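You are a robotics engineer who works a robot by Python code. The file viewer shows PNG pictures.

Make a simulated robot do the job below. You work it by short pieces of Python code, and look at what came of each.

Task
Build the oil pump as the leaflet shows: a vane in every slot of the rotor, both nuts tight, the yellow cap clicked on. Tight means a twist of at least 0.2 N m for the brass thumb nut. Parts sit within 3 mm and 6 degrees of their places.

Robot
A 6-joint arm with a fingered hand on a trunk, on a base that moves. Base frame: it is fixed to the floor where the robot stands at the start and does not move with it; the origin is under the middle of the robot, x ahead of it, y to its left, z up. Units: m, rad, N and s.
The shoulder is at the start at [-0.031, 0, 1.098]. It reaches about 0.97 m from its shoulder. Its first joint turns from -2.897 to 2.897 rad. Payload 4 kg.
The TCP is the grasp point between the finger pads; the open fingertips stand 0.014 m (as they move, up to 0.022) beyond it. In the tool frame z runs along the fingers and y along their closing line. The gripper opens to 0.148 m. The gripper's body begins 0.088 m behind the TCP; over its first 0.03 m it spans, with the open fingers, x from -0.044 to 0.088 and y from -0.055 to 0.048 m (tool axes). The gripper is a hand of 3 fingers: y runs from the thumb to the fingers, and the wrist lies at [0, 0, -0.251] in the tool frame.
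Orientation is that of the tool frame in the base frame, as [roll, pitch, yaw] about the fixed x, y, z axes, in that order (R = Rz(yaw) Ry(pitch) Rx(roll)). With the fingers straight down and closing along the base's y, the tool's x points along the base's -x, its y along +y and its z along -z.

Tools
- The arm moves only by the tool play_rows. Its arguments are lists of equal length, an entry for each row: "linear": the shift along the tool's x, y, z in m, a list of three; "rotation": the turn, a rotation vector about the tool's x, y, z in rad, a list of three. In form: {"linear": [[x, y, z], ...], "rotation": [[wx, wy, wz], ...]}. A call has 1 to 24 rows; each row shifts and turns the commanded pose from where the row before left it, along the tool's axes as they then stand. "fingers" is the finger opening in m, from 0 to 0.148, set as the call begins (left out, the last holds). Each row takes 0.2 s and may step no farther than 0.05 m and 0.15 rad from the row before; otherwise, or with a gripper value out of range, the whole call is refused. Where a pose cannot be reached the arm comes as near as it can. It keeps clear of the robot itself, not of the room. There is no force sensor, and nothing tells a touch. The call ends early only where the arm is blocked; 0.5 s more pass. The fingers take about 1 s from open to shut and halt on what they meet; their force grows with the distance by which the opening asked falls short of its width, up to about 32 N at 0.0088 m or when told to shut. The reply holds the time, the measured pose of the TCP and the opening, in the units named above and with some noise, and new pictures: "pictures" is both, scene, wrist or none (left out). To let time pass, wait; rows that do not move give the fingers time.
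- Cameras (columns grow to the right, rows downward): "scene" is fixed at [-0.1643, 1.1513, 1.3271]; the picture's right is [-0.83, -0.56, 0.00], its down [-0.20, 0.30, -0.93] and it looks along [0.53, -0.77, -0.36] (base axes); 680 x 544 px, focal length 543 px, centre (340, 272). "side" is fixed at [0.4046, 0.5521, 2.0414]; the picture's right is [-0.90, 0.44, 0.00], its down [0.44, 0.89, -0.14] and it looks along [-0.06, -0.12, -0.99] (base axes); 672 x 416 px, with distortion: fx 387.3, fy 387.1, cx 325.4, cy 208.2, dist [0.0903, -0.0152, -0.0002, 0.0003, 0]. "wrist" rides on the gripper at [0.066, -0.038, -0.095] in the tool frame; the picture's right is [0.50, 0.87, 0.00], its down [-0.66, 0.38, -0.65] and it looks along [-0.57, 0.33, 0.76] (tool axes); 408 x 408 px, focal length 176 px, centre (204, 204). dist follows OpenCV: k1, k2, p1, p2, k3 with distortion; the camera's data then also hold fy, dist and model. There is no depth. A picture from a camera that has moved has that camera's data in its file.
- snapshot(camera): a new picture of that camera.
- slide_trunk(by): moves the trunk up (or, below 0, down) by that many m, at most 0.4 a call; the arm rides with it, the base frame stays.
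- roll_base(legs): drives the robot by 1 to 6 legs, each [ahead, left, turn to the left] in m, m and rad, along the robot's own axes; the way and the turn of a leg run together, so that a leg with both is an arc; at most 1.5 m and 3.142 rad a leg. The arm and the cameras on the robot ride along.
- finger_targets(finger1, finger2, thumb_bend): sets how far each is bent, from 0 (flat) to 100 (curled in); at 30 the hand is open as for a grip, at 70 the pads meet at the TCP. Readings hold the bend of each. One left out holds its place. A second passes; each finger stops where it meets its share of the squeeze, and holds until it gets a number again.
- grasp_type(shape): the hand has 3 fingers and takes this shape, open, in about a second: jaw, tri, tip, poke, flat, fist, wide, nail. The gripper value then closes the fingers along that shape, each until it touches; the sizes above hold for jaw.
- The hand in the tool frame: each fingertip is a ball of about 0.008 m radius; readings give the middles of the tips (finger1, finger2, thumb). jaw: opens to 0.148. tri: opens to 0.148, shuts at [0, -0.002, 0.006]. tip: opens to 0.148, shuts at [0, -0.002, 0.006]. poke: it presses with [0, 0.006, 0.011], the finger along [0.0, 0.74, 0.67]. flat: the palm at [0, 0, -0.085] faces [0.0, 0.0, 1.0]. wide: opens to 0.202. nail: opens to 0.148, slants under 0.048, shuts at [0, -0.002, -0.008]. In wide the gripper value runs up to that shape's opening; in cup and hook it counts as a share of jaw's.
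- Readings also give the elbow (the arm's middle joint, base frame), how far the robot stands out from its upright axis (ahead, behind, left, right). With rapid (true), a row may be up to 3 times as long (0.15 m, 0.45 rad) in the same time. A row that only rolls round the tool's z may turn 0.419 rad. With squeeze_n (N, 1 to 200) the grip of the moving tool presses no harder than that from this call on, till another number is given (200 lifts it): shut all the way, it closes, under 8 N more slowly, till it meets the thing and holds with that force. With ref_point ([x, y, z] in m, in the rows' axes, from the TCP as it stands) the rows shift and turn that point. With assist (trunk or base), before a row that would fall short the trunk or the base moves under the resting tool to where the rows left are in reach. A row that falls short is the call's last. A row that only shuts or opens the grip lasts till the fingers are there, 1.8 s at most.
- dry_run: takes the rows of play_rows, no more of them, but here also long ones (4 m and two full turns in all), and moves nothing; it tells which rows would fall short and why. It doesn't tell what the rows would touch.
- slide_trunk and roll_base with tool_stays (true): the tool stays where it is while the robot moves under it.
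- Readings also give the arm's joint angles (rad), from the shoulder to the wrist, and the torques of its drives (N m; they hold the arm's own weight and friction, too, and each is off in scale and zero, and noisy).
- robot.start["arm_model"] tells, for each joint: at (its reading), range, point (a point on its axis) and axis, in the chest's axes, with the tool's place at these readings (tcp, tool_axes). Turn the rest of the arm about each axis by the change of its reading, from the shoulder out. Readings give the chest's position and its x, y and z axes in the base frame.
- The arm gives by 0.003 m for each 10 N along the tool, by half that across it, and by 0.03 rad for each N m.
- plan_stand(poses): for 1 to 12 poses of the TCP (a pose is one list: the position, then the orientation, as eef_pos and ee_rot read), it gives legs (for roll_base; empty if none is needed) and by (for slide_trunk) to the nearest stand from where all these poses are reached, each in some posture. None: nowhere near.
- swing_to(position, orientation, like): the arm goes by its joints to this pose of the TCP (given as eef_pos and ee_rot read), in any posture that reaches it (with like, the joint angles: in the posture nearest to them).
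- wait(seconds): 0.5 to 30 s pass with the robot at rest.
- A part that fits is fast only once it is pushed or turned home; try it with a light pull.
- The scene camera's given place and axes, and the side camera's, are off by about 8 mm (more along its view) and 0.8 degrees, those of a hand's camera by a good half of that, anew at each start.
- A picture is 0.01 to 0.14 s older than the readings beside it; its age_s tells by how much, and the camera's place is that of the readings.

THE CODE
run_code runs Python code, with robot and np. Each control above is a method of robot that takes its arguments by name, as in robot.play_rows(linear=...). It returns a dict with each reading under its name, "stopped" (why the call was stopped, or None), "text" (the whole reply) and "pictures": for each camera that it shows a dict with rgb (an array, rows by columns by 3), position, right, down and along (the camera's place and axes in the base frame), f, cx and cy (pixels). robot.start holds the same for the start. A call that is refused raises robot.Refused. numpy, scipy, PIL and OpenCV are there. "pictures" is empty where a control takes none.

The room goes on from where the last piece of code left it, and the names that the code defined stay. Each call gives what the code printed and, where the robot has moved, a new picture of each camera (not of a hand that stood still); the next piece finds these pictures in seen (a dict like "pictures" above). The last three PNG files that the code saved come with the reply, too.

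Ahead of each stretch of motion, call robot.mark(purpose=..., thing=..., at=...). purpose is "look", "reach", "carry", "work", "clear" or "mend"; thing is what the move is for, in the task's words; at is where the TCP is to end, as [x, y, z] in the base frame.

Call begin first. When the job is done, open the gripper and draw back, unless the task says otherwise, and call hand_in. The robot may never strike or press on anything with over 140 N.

Request:
begin()

```text
The code runs in /workdir/runs/start0.
clock: 0.0
eef_pos: [-0.0598, 0.6878, 0.987]
ee_rot: [3.141, 0.0, -3.141]
opening: 0.1477
shape: jaw
bend: [30.0, 30.0, 30.0]
fingertips: [[0.0714, 0.0402, 0.0061], [-0.0706, 0.0408, 0.0062], [-0.0008, -0.0815, 0.0065]]
joint angles: [-1.644, 1.047, 0.0, 0.691, -0.157, 1.417, 0.098]
joint torques: [-4.42, -22.65, 0.57, -6.24, -0.13, -0.21, -0.16]
elbow: [-0.0319, 0.3453, 1.2537]
trunk travel left (down, up): [-0.25, 0.067]
robot x, y, heading: [0.0018, -0.0007, 0.003]
stands out: [0.26, 0.293, 0.741, 0.26]
chest position: [-0.0599, -0.0, 1.1019]
chest axes: [[0.988, 0.0, -0.1542], [0.0, 1.0, 0.0], [0.1542, 0.0, 0.988]]
at 0 s; pictures: scene, wrist, side
```

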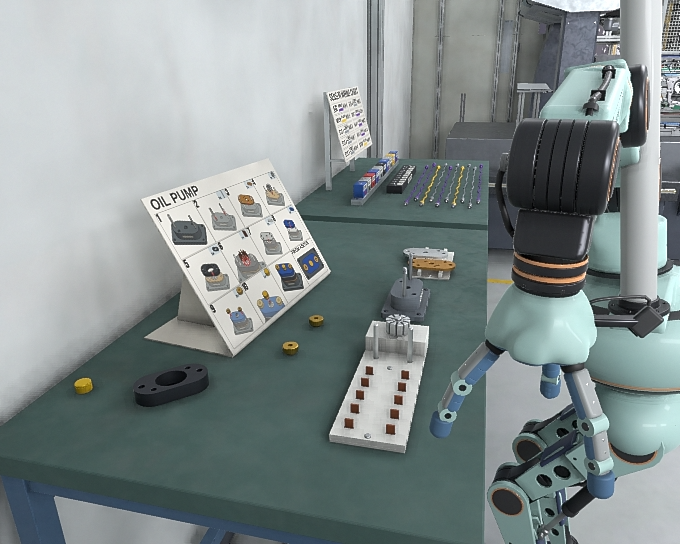

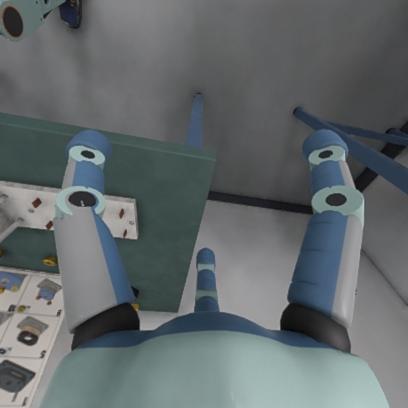

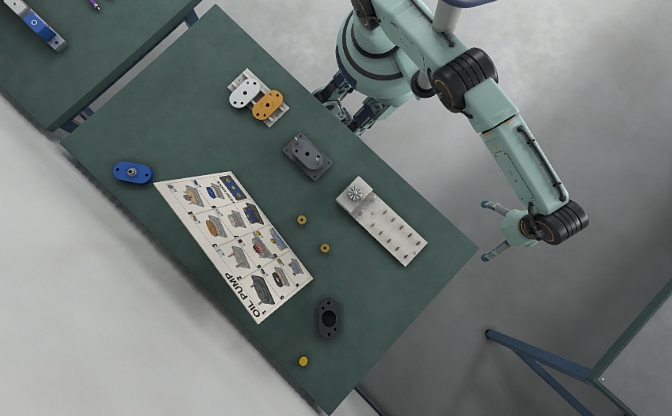

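```python
from PIL import Image
import cv2, os
print(robot.start.keys())
print(robot.start['arm_model'])
P=robot.start['pictures']
for k,v in P.items():
    print(k,{a:b for a,b in v.items() if a!='rgb'})
def crop(img,box,s,name):
    im=Image.fromarray(img).crop(box)
    im=im.resize((int(im.width*s),int(im.height*s)),Image.LANCZOS)
    im.save(name)
crop(P['scene']['rgb'],(135,150,345,365),5,'a.png')
crop(P['side']['rgb'],(145,160,325,330),6,'b.png')
crop(P['scene']['rgb'],(320,235,470,460),5,'c.png')
```

```text
dict_keys(['stopped', 'text', 'clock', 'eef_pos', 'ee_rot', 'opening', 'shape', 'bend', 'fingertips', 'joint angles', 'joint torques', 'elbow', 'trunk travel left (down, up)', 'robot x, y, heading', 'stands out', 'chest position', 'chest axes', 'pictures', 'arm_model'])
{'at': [-1.64375, 1.0472, 0.0, 0.6908, -0.15656, 1.41668, 0.09791], 'range': [[-2.86234, 2.86234], [-1.46608, 2.05949], [0.0, 0.0], [0.03491, 2.56563], [-2.86234, 2.86234], [-2.00713, 2.00713], [-3.00197, 3.00197]], 'point': [[0.03, 0.0, -0.1675], [0.03, 0.0, 0.0], [0.0229, 0.097, 0.0562], [0.005, 0.3424, 0.1542], [-0.0034, 0.4574, 0.1733], [-0.0203, 0.6885, 0.1342], [-0.0095, 0.6886, 0.065]], 'axis': [[0.0, 0.0, -1.0], [-0.9973, -0.0728, 0.0], [0.0, 0.0, 0.0], [-0.9973, -0.0728, 0.0], [-0.0718, 0.9834, -0.1665], [-0.9833, -0.0978, -0.1537], [0.1544, 0.0001, -0.988]], 'slides': [False, False, False, False, False, False, False], 'tcp': [0.0184, 0.6886, -0.1135], 'tool_axes': [[-0.988, 0.0, -0.1544], [0.0, 1.0, 0.0001], [0.1544, 0.0001, -0.988]]}
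scene {'position': array([-0.1643,  1.1513,  1.3271]), 'right': array([-0.8261, -0.5636,  0.    ]), 'down': array([-0.2028,  0.2973, -0.933 ]), 'along': array([ 0.5258, -0.7707, -0.3599]), 'f': 543.3, 'cx': 340.0, 'cy': 272.0, 'age_s': 0.048}
wrist {'position': array([-0.1254,  0.6508,  1.0832]), 'right': array([-4.998e-01,  8.661e-01,  4.000e-04]), 'down': array([0.6554, 0.3778, 0.654 ]), 'along': array([ 0.5663,  0.3271, -0.7565]), 'f': 175.8, 'cx': 204.0, 'cy': 204.0, 'age_s': 0.033}
side {'position': array([0.4046, 0.5521, 2.0414]), 'right': array([-0.8958,  0.4444,  0.    ]), 'down': array([ 0.4402,  0.8872, -0.138 ]), 'along': array([-0.0613, -0.1236, -0.9904]), 'f': 387.3, 'cx': 325.4, 'cy': 208.2, 'fy': 387.1, 'dist': array([ 0.0903, -0.0152, -0.0002,  0.0003,  0.    ]), 'model': 'radial', 'age_s': 0.026}
at 0 s; pictures: a.png, b.png, c.png
```

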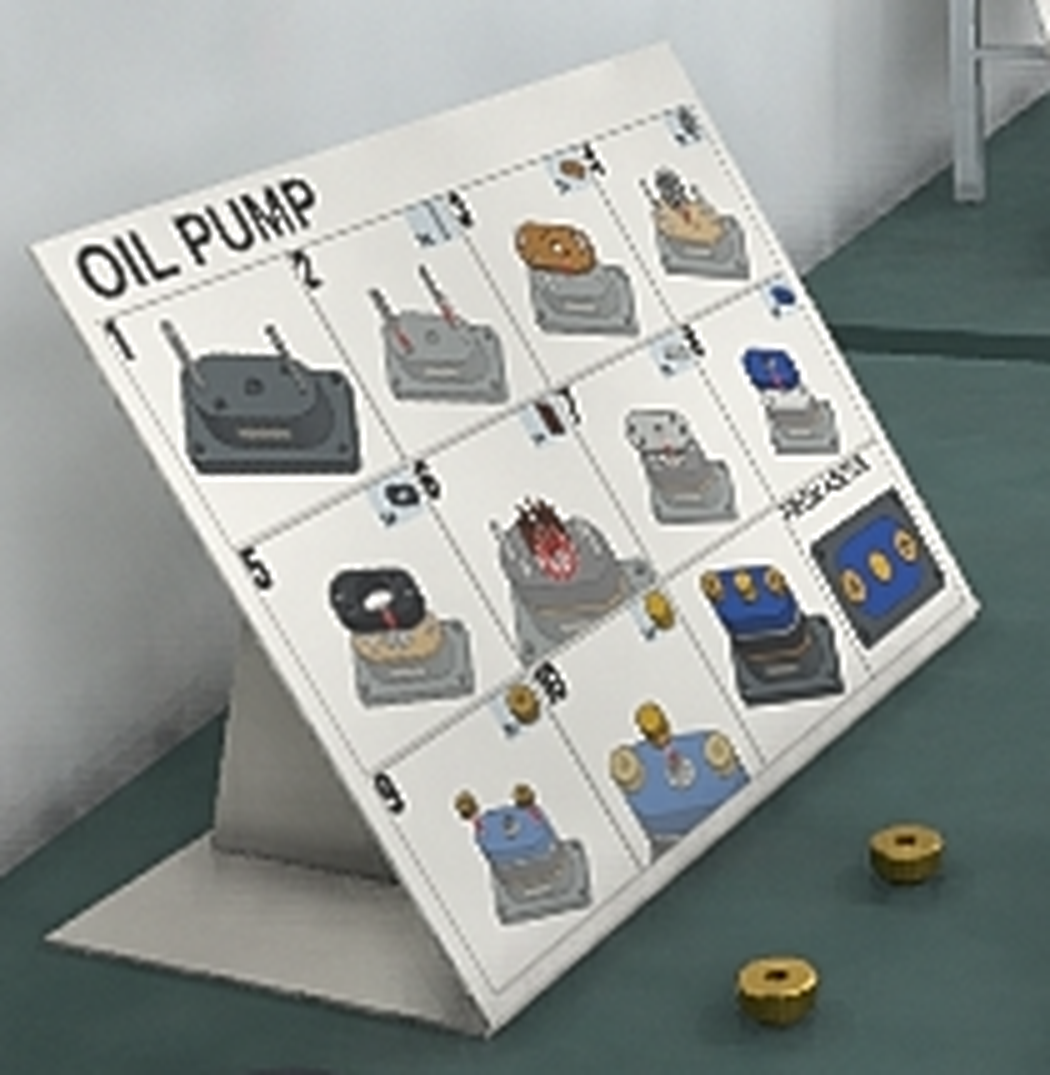

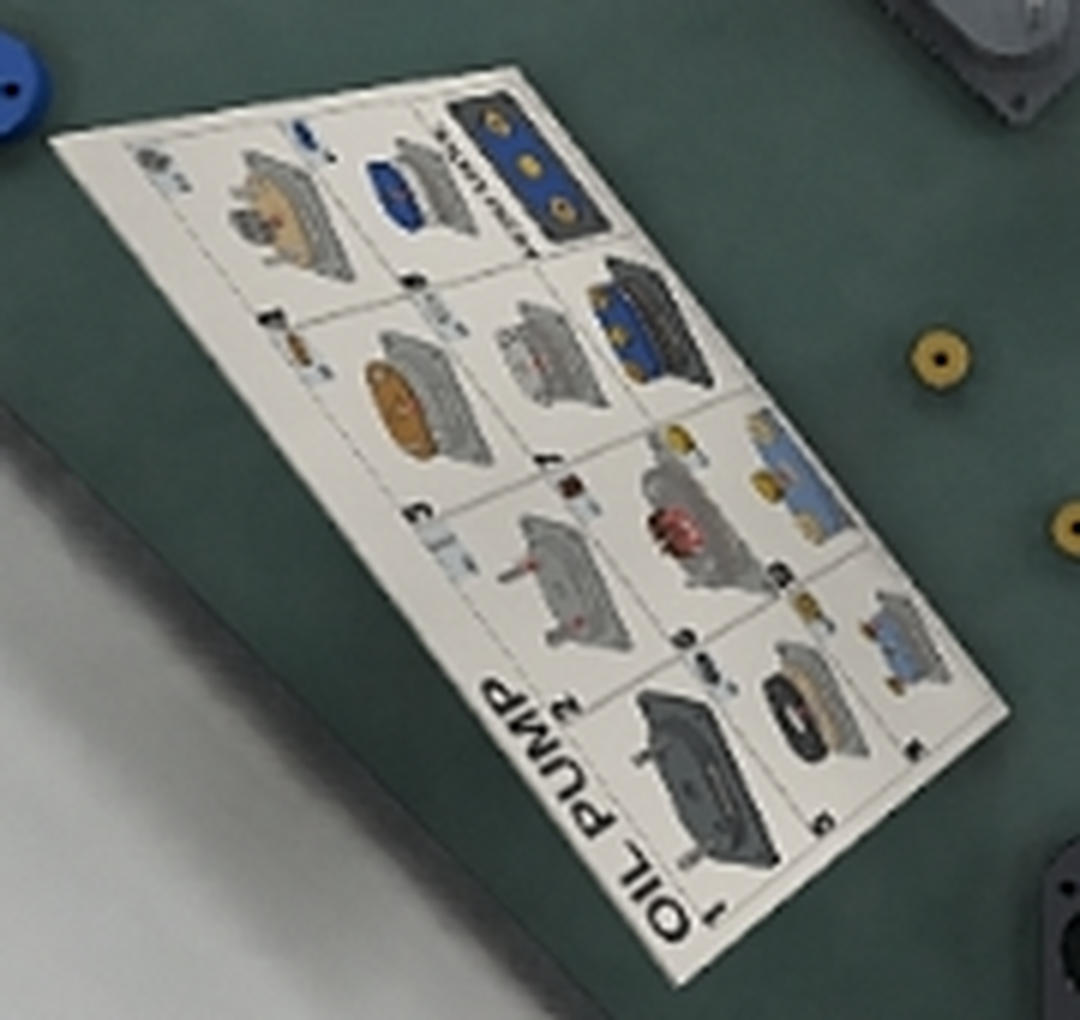

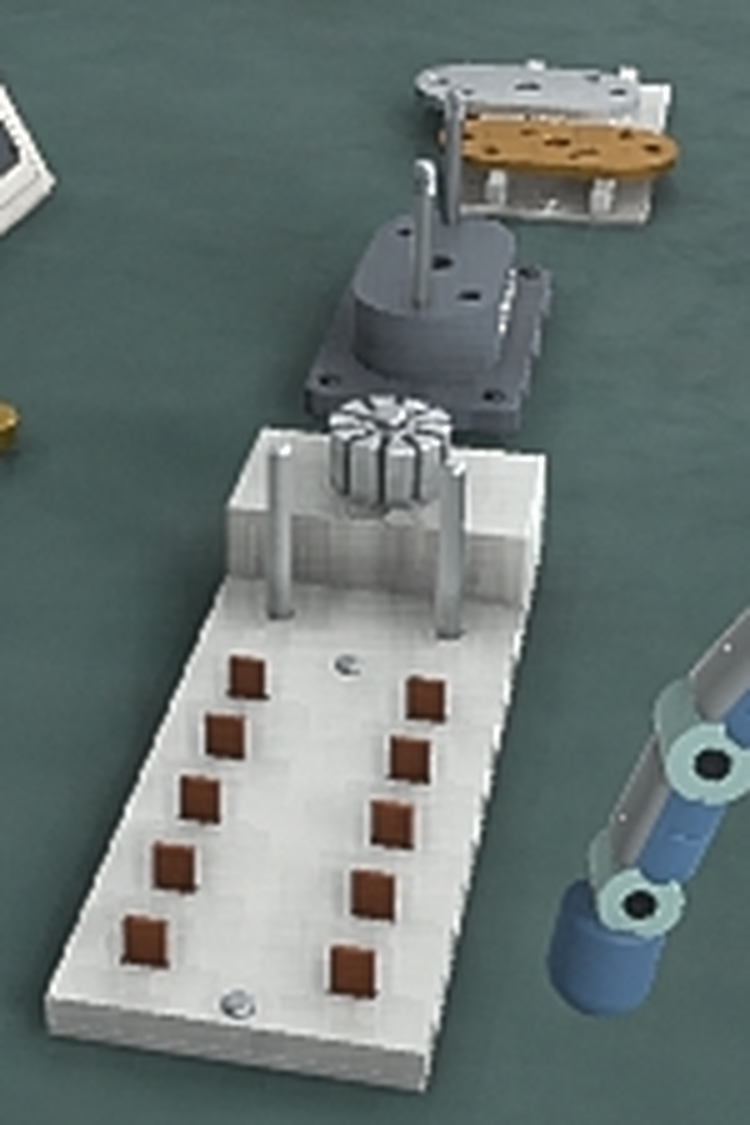

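```python
def avgsnap(cam,n=8):
    acc=None
    for i in range(n):
        r=robot.snapshot(camera=cam)
        p=r['pictures'][cam]
        a=p['rgb'].astype(np.float64)
        acc=a if acc is None else acc+a
    p=dict(p); p['rgb']=(acc/n).round().astype(np.uint8); p['f32']=acc/n
    return p
import time
t=time.time()
S0=avgsnap('scene',10); D0=avgsnap('side',10); W0=avgsnap('wrist',4)
print(time.time()-t)
r=robot.snapshot(camera='side'); print(r['text']); print(r.keys())
crop(D0['rgb'],(215,55,345,195),8,'a.png')
crop(D0['rgb'],(280,165,440,275),7,'b.png')
crop(S0['rgb'],(375,235,465,345),10,'c.png')
```

```text
10.453441858291626
taken
dict_keys(['stopped', 'text', 'taken', 'pictures'])
at 0 s; pictures: a.png, b.png, c.png
```

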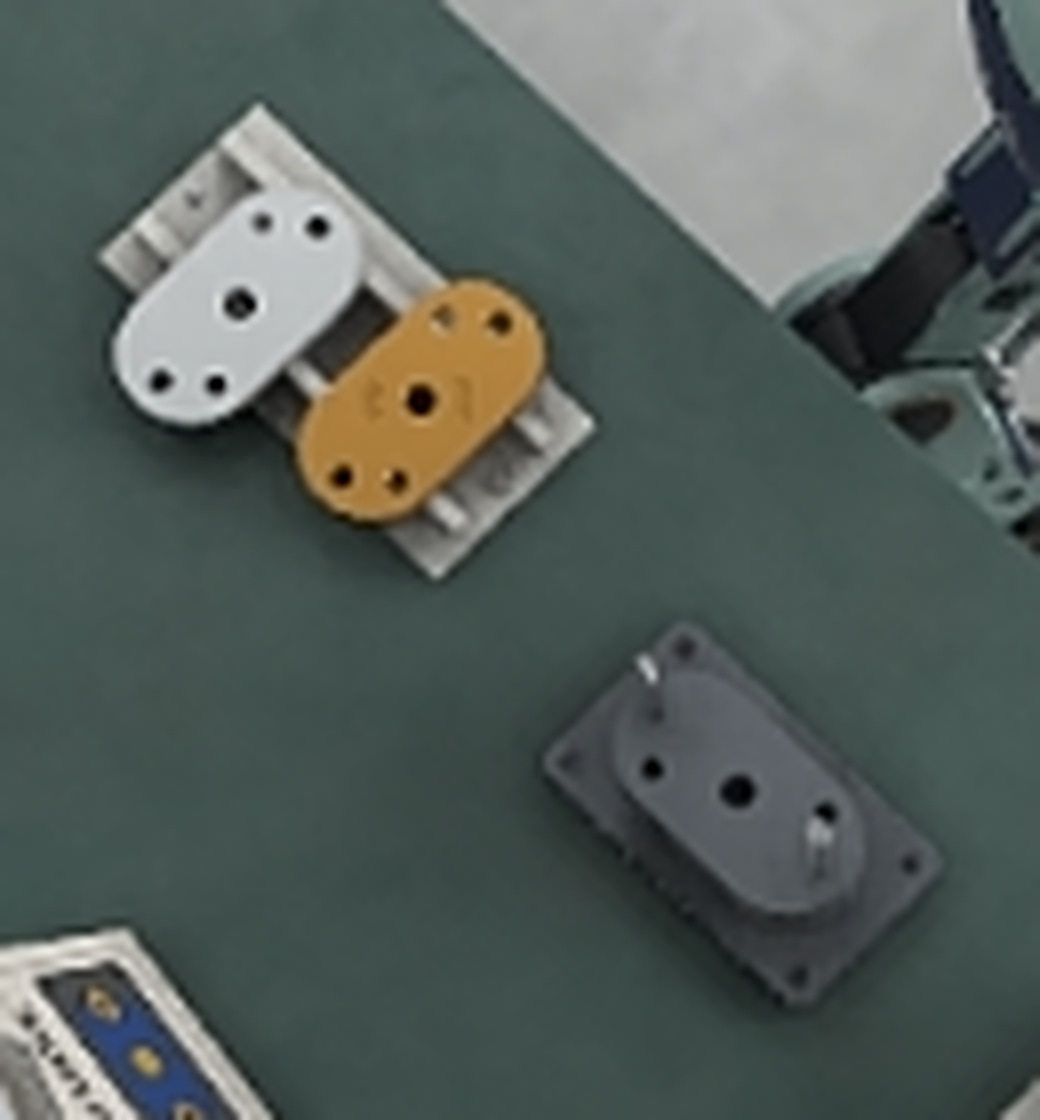

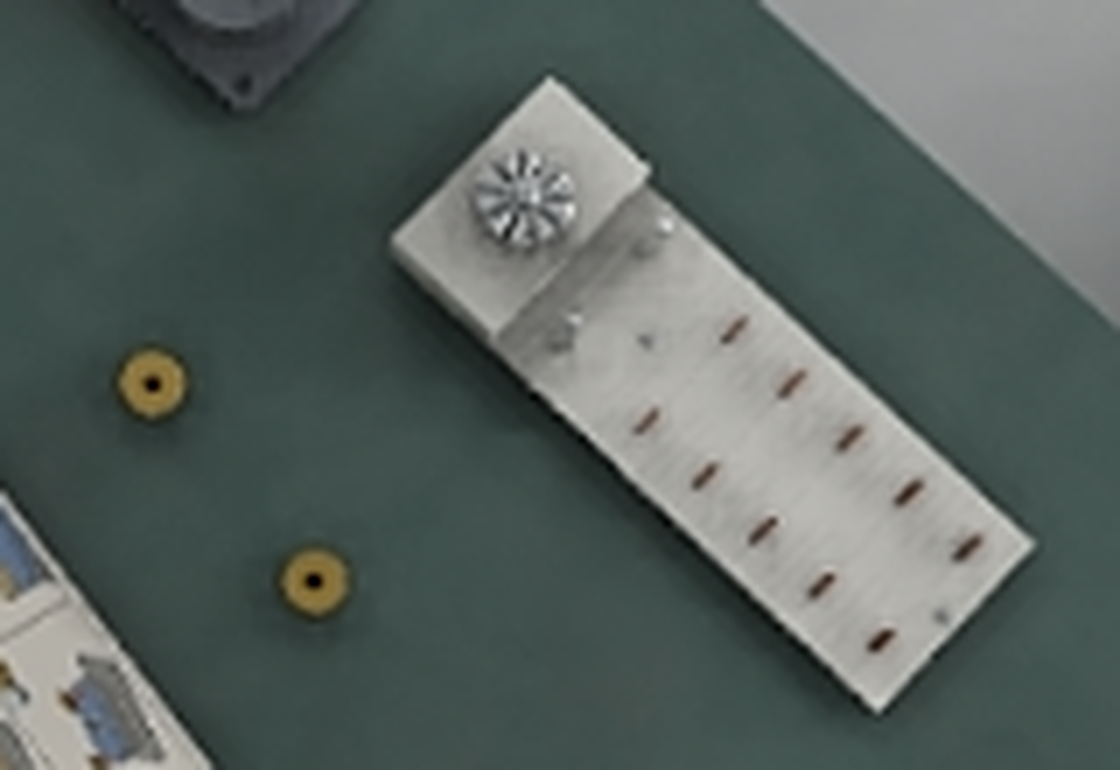

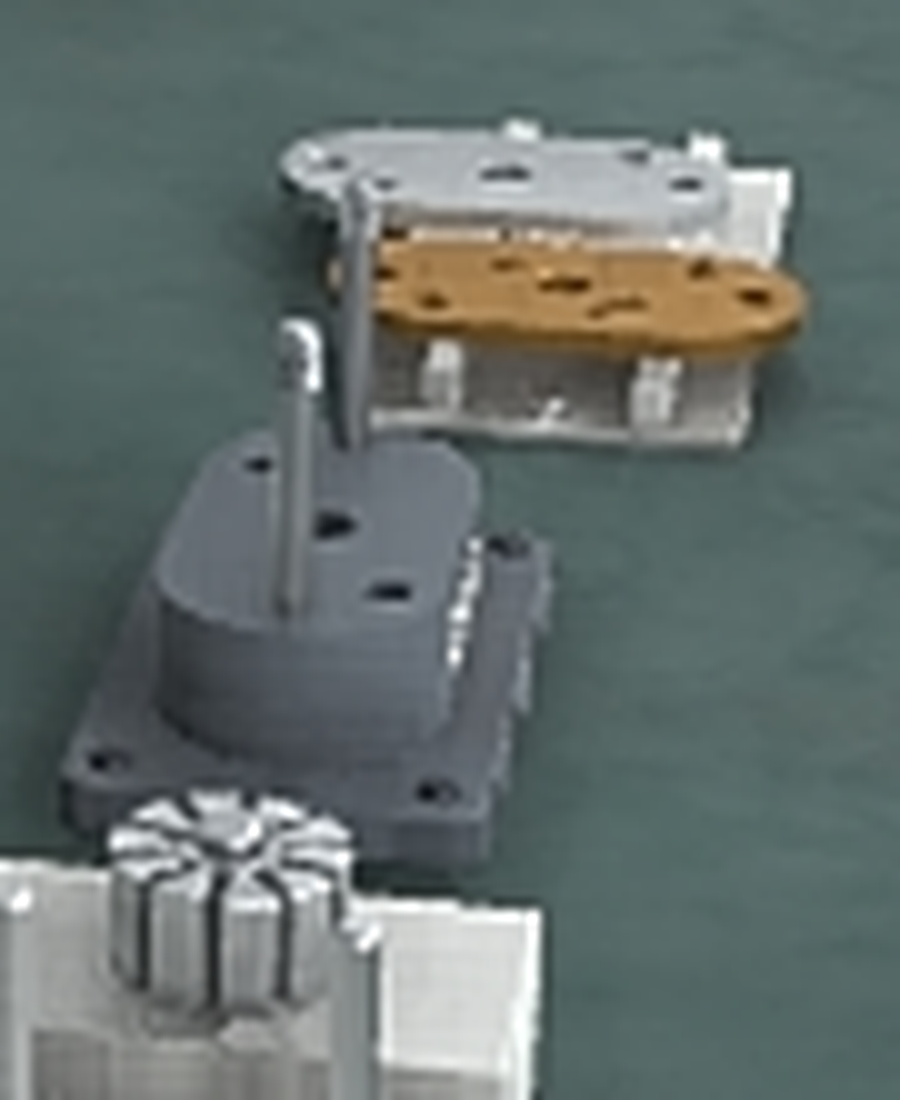

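```python
def rect(img,quad,W,H):
    M=cv2.getPerspectiveTransform(np.float32(quad),np.float32([[0,0],[W,0],[W,H],[0,H]]))
    return cv2.warpPerspective(img,M,(W,H),flags=cv2.INTER_LANCZOS4)
q=np.array([[30,245],[668,42],[980,607],[490,1038]])/5+np.array([135,150])-0.5
Image.fromarray(rect(S0['rgb'],q,1500,1060)).save('a.png')
q=np.array([[678,988],[50,138],[517,65],[1012,712]])/6+np.array([145,160])-0.5
Image.fromarray(rect(D0['rgb'],q,1500,1060)).save('b.png')
im=Image.new('RGB',(1400,1000))
def cr(img,box,s):
    im=Image.fromarray(img).crop(box)
    return im.resize((int(im.width*s),int(im.height*s)),Image.LANCZOS)
im.paste(cr(S0['rgb'],(60,350,220,420),8),(0,0))
im.paste(cr(D0['rgb'],(105,152,160,192),10),(0,570))
im.paste(cr(D0['rgb'],(290,290,355,375),5),(560,570))
im.paste(cr(S0['rgb'],(275,305,335,365),7),(900,570))
im.save('c.png')
```

```text
at 0 s; pictures: a.png, b.png, c.png
```

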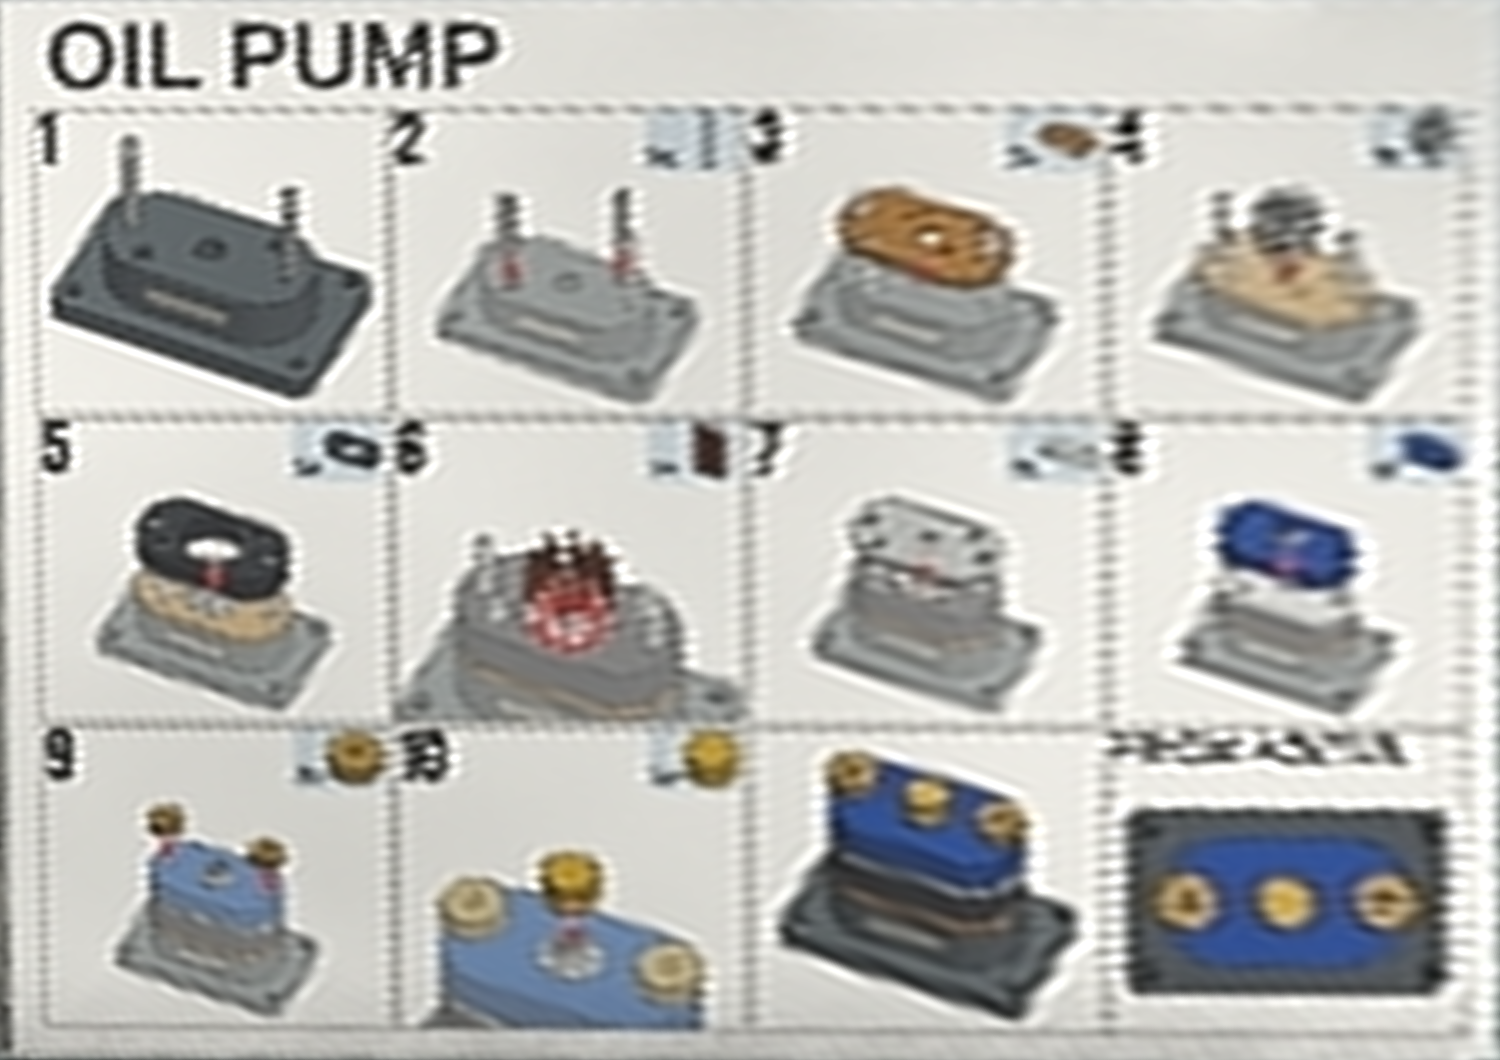

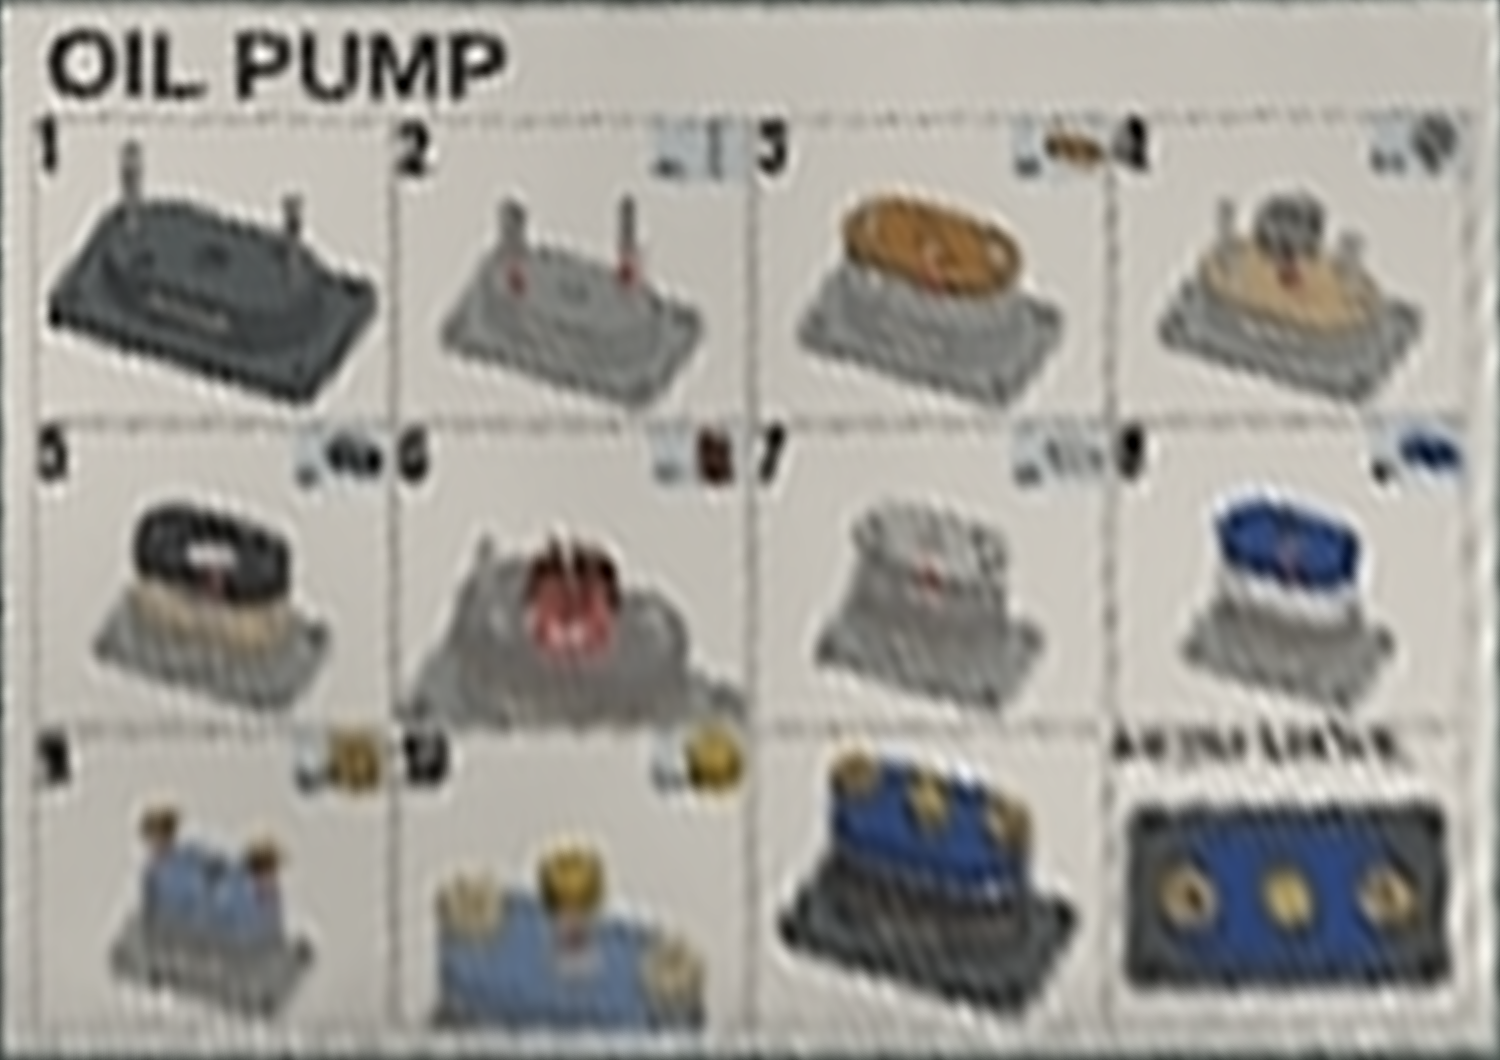

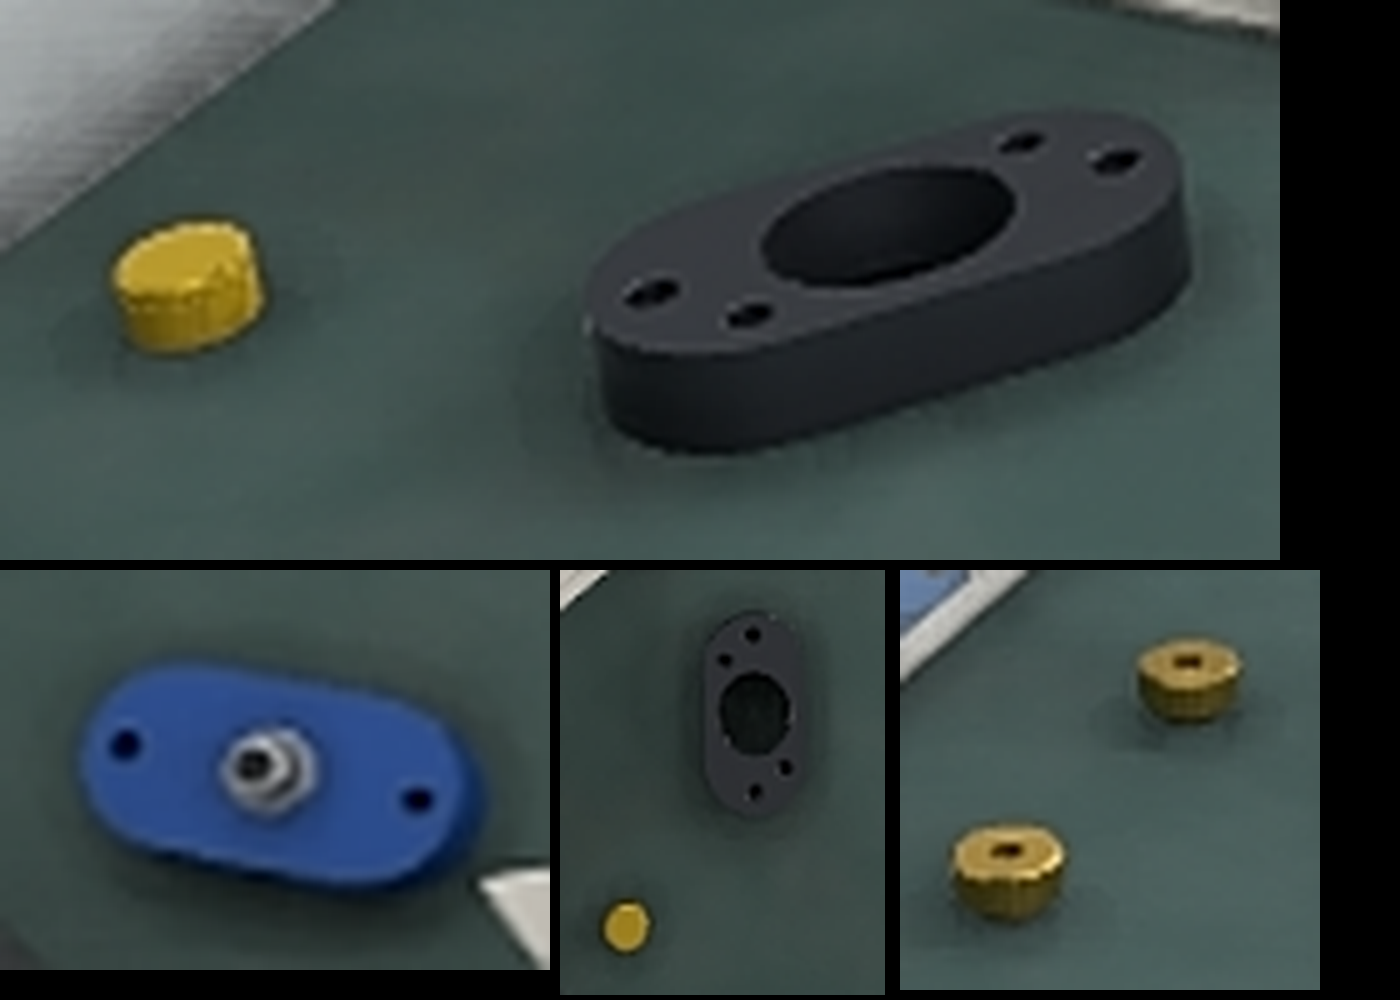

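```python
from scipy.spatial.transform import Rotation as Rot
from scipy.optimize import least_squares
np.set_printoptions(precision=4,suppress=True,linewidth=160)
def camR(c):
    R=np.array([c['right'],c['down'],c['along']]).T
    u,s,vt=np.linalg.svd(R); return u@vt
def proj(c,X):
    X=np.atleast_2d(X); q=(X-c['position'])@camR(c)
    x=q[:,0]/q[:,2]; y=q[:,1]/q[:,2]
    if 'dist' in c:
        k1,k2,p1,p2,k3=c['dist']; r2=x*x+y*y; g=1+k1*r2+k2*r2**2+k3*r2**3
        x,y=x*g+2*p1*x*y+p2*(r2+2*x*x), y*g+p1*(r2+2*y*y)+2*p2*x*y
    return np.c_[c['f']*x+c['cx'],c.get('fy',c['f'])*y+c['cy']]
def ray(c,uv):
    x=(uv[0]-c['cx'])/c['f']; y=(uv[1]-c['cy'])/c.get('fy',c['f'])
    if 'dist' in c:
        x,y=cv2.undistortPoints(np.array([[[x,y]]],float),np.eye(3),np.array(c['dist']))[0,0]
    d=camR(c)@np.array([x,y,1.]); return d/np.linalg.norm(d)
def onz(c,uv,z):
    d=ray(c,uv); return c['position']+d*(z-c['position'][2])/d[2]
def tri(obs):
    A=np.zeros((3,3));b=np.zeros(3)
    for c,uv in obs:
        d=ray(c,uv);M=np.eye(3)-np.outer(d,d);A+=M;b+=M@c['position']
    X=np.linalg.solve(A,b)
    return X,[ (proj(c,X)[0]-uv).round(2) for c,uv in obs]
A=lambda *a:np.array(a,float)
sa=lambda U,V:A(215+U/8,55+V/8)
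sb=lambda U,V:A(280+U/7,165+V/7)
sc=lambda U,V:A(375+U/10,235+V/10)
sd=lambda U,V:A(320+U/5,235+V/5)
pts={
'bore':(sc(332,524),sa(738,791)),
'dh_near':(sc(389,591),sa(826,812)),
'dh_far':(sc(260,464),sa(652,768)),
'stud_near_top':(sc(298,325),sa(820,830)),
'stud_far_top':(sc(360,180),sa(647,665)),
'bolt1':(sc(108,760),sa(798,976)),
'bolt2':(sc(436,791),sa(910,862)),
'bolt3':(sc(506,545),sa(685,648)),
'bronze_c':(sc(566,285),sa(421,400)),
'bronze_h':(sc(755,297),sa(499,322)),
'steel_c':(sc(506,173),sa(239,304)),
'steel_h':(sc(686,183),sa(318,226)),
'rotor':(sc(230,822),sb(526,198)),
'tray1':(sd(47,993),sb(878,714)),
'tray2':(sd(428,1050),sb(1036,544)),
'blk1':(sd(263,428),sb(390,240)),
'blk2':(sd(546,455),sb(550,75)),
'dowA':(sd(280,447),sb(574,319)),
'dowB':(sd(457,464),sb(665,226)),
'nut1':(A(275+(1188-900)/7,305+(661-570)/7),sb(153,384)),
'nut2':(A(275+(1008-900)/7,305+(850-570)/7),sb(314,581)),
'cap':(A(60+183/8,350+257/8),A(290+(626-560)/5,290+(928-570)/5)),
'ring_h1':(A(60+652/8,350+293/8),A(290+(755-560)/5,290+(792-570)/5)),
'ring_h2':(A(60+1116/8,350+160/8),A(290+(752-560)/5,290+(635-570)/5)),
'ring_d1':(A(60+749/8,350+315/8),A(290+(786-560)/5,290+(767-570)/5)),
'ring_d2':(A(60+1021/8,350+142/8),A(290+(725-560)/5,290+(660-570)/5)),
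'v_a':(sd(145,918),sb(881,641)),
'v_b':(sd(353,948),sb(968,548)),
'v_c':(sd(247,658),sb(647,421)),
'v_d':(sd(426,679),sb(734,330)),
'leafTL':(A(135+30/5,150+245/5),A(145+678/6,160+988/6)),
'leafTR':(A(135+668/5,150+42/5),A(145+50/6,160+138/6)),
'leafBR':(A(135+980/5,150+607/5),A(145+517/6,160+65/6)),
'leafBL':(A(135+490/5,150+1038/5),A(145+1012/6,160+712/6)),
}
T0={}
for k,(a,b) in pts.items():
    X,e=tri([(S0,a),(D0,b)]);T0[k]=X;print(k,X,e)
zt=T0['leafBL'][2]
for uv in [(216,3),(479,250),(331,415),(60,142)]:
    print(onz(D0,A(*uv),zt))
print('cover',onz(D0,A(105+26,152+20),zt+0.03))
```

```text
bore [0.3031 0.2315 0.8974] [array([-3.43,  0.62]), array([ 1.19, -2.02])]
dh_near [0.2775 0.2542 0.897 ] [array([-3.06,  0.56]), array([ 1.04, -1.74])]
dh_far [0.3297 0.2099 0.8975] [array([-2.63,  0.47]), array([ 0.92, -1.6 ])]
stud_near_top [0.2892 0.275  0.9574] [array([-2.92,  0.55]), array([ 1.01, -1.71])]
stud_far_top [0.3183 0.1926 0.9577] [array([-2.65,  0.53]), array([ 0.99, -1.67])]
bolt1 [0.3135 0.3006 0.8687] [array([-2.84,  0.45]), array([ 0.89, -1.6 ])]
bolt2 [0.2537 0.2791 0.8693] [array([-3.4 ,  0.61]), array([ 1.12, -1.85])]
bolt3 [0.2947 0.164  0.8711] [array([-3.02,  0.58]), array([ 1.09, -1.81])]
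bronze_c [0.3439 0.032  0.8801] [array([-2.8 ,  0.59]), array([ 1.11, -1.87])]
bronze_h [0.3027 0.0172 0.8809] [array([-2.95,  0.66]), array([ 1.2 , -1.95])]
steel_c [ 0.3911 -0.0336  0.8805] [array([-2.5 ,  0.53]), array([ 1.03, -1.78])]
steel_h [ 0.3495 -0.0485  0.8814] [array([-2.69,  0.61]), array([ 1.12, -1.89])]
rotor [0.2314 0.4075 0.9202] [array([-3.97,  0.65]), array([ 1.18, -2.02])]
tray1 [0.1911 0.6667 0.8627] [array([-4.71,  0.53]), array([ 0.85, -1.94])]
tray2 [0.0955 0.6326 0.8644] [array([-5.55,  0.75]), array([ 1.21, -2.07])]
blk1 [0.2885 0.3946 0.8928] [array([-3.47,  0.5 ]), array([ 1.  , -1.85])]
blk2 [0.1937 0.361  0.8946] [array([-3.9,  0.7]), array([ 1.23, -1.94])]
dowA [0.2396 0.4637 0.9278] [array([-2.98,  0.44]), array([ 0.81, -1.48])]
dowB [0.1866 0.4451 0.9286] [array([-4.04,  0.68]), array([ 1.18, -1.92])]
nut1 [0.4081 0.4027 0.8689] [array([-2.69,  0.28]), array([ 0.71, -1.55])]
nut2 [0.3836 0.5102 0.8668] [array([-2.77,  0.24]), array([ 0.61, -1.49])]
cap [0.5859 0.7742 0.8584] [array([-1.97, -0.02]), array([ 0.16, -1.06])]
ring_h1 [0.4852 0.7392 0.8681] [array([-2.04,  0.04]), array([ 0.2 , -1.05])]
ring_h2 [0.4468 0.6592 0.87  ] [array([-2.35,  0.09]), array([ 0.33, -1.23])]
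ring_d1 [0.4627 0.7346 0.8691] [array([-2.17,  0.05]), array([ 0.22, -1.1 ])]
ring_d2 [0.4675 0.665  0.87  ] [array([-2.15,  0.07]), array([ 0.3 , -1.14])]
v_a [0.1778 0.6392 0.8756] [array([-4.56,  0.55]), array([ 0.91, -1.89])]
v_b [0.1251 0.6204 0.8761] [array([-5.46,  0.73]), array([ 1.2 , -2.14])]
v_c [0.2233 0.5122 0.8781] [array([-4.08,  0.55]), array([ 1.01, -1.91])]
v_d [0.1707 0.4935 0.8789] [array([-4.76,  0.72]), array([ 1.26, -2.13])]
leafTL [0.6051 0.6089 1.1165] [array([-0.5 , -0.05]), array([ 0.09, -0.35])]
leafTR [0.6868 0.1994 1.1201] [array([-0.7 ,  0.03]), array([ 0.29, -0.62])]
leafBR [0.5378 0.1677 0.862 ] [array([-1.78,  0.21]), array([ 0.61, -1.23])]
leafBL [0.4556 0.5776 0.8507] [array([-2.15,  0.12]), array([ 0.38, -1.17])]
[ 0.3501 -0.3579  0.8507]
[-0.0273  0.7233  0.8507]
[0.5793 0.9397 0.8507]
[ 0.9677 -0.1407  0.8507]
cover [0.8067 0.0497 0.8807]
at 0 s; pictures: none, as the robot has not moved
```

```python
for i in range(5):
    p=robot.snapshot(camera='wrist')['pictures']['wrist']; print(p['position'],p['right'],p['along'],p['age_s'])
print([m for m in dir(robot) if not m.startswith('_')])
def pose(p,yaw): return [float(p[0]),float(p[1]),float(p[2]),np.pi,0,yaw]
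for name,ps in dict(house=[(0.303,0.232,0.92)],ring=[(0.466,0.70,0.86)],cap=[(0.586,0.774,0.86)],cover=[(0.807,0.05,0.87)],
   ringh=[(0.466,0.70,0.86),(0.303,0.232,1.0),(0.125,0.62,0.88),(0.344,0.03,0.88)],
   all=[(0.466,0.70,0.86),(0.303,0.232,1.0),(0.125,0.62,0.88),(0.344,0.03,0.88),(0.586,0.774,0.86),(0.807,0.05,0.87)]).items():
    r=robot.plan_stand(poses=[pose(p,np.pi) for p in ps]); print(name,r['text'])
```

```text
[-0.1254  0.6508  1.0832] [-0.4998  0.8661  0.0004] [ 0.5663  0.3271 -0.7565] 0.033
[-0.1254  0.6508  1.0832] [-0.4998  0.8661  0.0004] [ 0.5663  0.3271 -0.7565] 0.033
[-0.1254  0.6508  1.0832] [-0.4998  0.8661  0.0004] [ 0.5663  0.3271 -0.7565] 0.033
[-0.1254  0.6508  1.0832] [-0.4998  0.8661  0.0004] [ 0.5663  0.3271 -0.7565] 0.033
[-0.1254  0.6508  1.0832] [-0.4998  0.8661  0.0004] [ 0.5663  0.3271 -0.7565] 0.033
['Refused', 'start']
house legs: []
by: 0.0
ring legs: [[0.075, 0.3, 0.0]]
by: -0.1
cap legs: [[0.15, 1.05, 0.0]]
by: 0.0
cover legs: [[0.3, 0.0, 0.0], [0.0, 0.0, 1.047]]
by: -0.2
ringh legs: [[0.0, 0.3, 0.0]]
by: 0.0
all legs: [[0.225, 0.3, 0.0], [0.0, 0.0, 1.047]]
by: -0.2
at 0 s; pictures: scene, wrist, side
```

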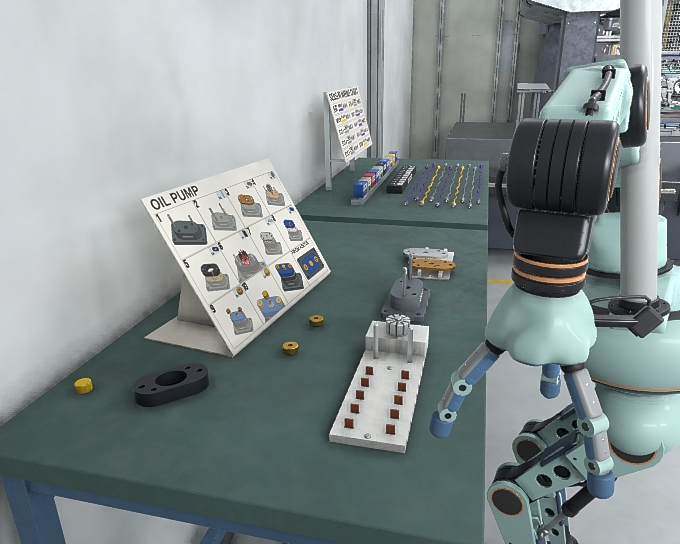

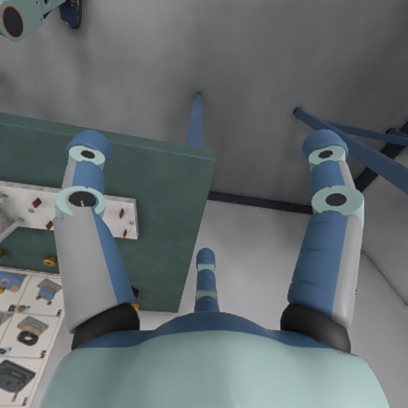

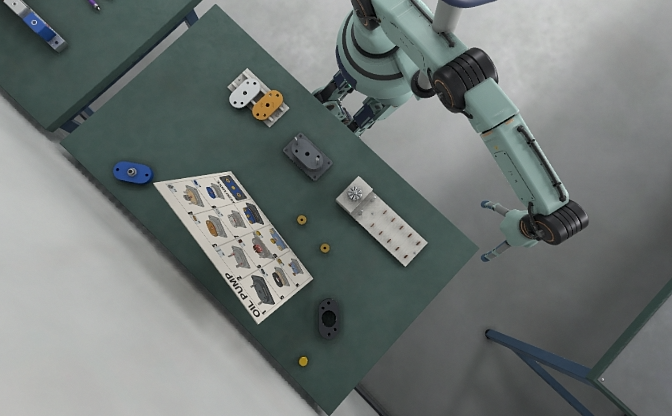

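```python
rs=[robot.wait(seconds=0.5) for i in range(6)]
for r in rs: print(r['clock'],r['eef_pos'],r['ee_rot'],r['joint angles'],r['opening'],r['robot x, y, heading'],r['chest position'])
print(rs[-1]['text'])
p=robot.snapshot(camera='wrist')['pictures']['wrist']; print(p['position'],p['right'],p['along'],p['age_s'])
crop(S0['rgb'],(420,270,680,510),4.5,'a.png')
crop(W0['rgb'],(0,0,408,408),2.6,'b.png')
```

```text
0.5 [-0.0598, 0.6878, 0.9871] [3.141, 0.0, -3.141] [-1.644, 1.047, 0.0, 0.691, -0.157, 1.417, 0.098] 0.1477 [0.0018, -0.0007, 0.003] [-0.0599, -0.0, 1.1019]
1.0 [-0.0598, 0.6878, 0.987] [3.141, 0.0, -3.141] [-1.644, 1.047, 0.0, 0.691, -0.157, 1.417, 0.098] 0.1477 [0.0018, -0.0007, 0.003] [-0.0599, -0.0, 1.1019]
1.5 [-0.0598, 0.6878, 0.987] [3.141, 0.0, -3.141] [-1.644, 1.047, 0.0, 0.691, -0.157, 1.417, 0.098] 0.1477 [0.0018, -0.0007, 0.003] [-0.0599, -0.0, 1.1019]
2.0 [-0.0598, 0.6878, 0.987] [3.141, 0.0, -3.141] [-1.644, 1.047, 0.0, 0.691, -0.157, 1.417, 0.098] 0.1477 [0.0018, -0.0007, 0.003] [-0.0599, -0.0, 1.1019]
2.5 [-0.0598, 0.6878, 0.987] [3.141, 0.0, -3.141] [-1.644, 1.047, 0.0, 0.691, -0.157, 1.417, 0.098] 0.1477 [0.0018, -0.0007, 0.003] [-0.0599, -0.0, 1.1019]
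3.1 [-0.0598, 0.6878, 0.987] [3.141, 0.0, -3.141] [-1.644, 1.047, 0.0, 0.691, -0.157, 1.417, 0.098] 0.1477 [0.0018, -0.0007, 0.003] [-0.0599, -0.0, 1.1019]
clock: 3.1
eef_pos: [-0.0598, 0.6878, 0.987]
ee_rot: [3.141, 0.0, -3.141]
opening: 0.1477
shape: jaw
bend: [30.0, 30.0, 30.0]
fingertips: [[0.0714, 0.0402, 0.0061], [-0.0706, 0.0408, 0.0062], [-0.0008, -0.0815, 0.0065]]
joint angles: [-1.644, 1.047, 0.0, 0.691, -0.157, 1.417, 0.098]
joint torques: [-4.34, -22.67, 0.63, -6.16, -0.15, -0.23, -0.17]
elbow: [-0.0337, 0.3422, 1.2547]
trunk travel left (down, up): [-0.25, 0.067]
robot x, y, heading: [0.0018, -0.0007, 0.003]
stands out: [0.26, 0.293, 0.741, 0.26]
chest position: [-0.0599, -0.0, 1.1019]
chest axes: [[0.988, 0.0, -0.1542], [0.0, 1.0, 0.0], [0.1542, 0.0, 0.988]]
[-0.1254  0.6508  1.0833] [-0.4998  0.8661  0.0004] [ 0.5664  0.3271 -0.7564] 0.05
at 3 s; pictures: scene, wrist, side, a.png, b.png
```

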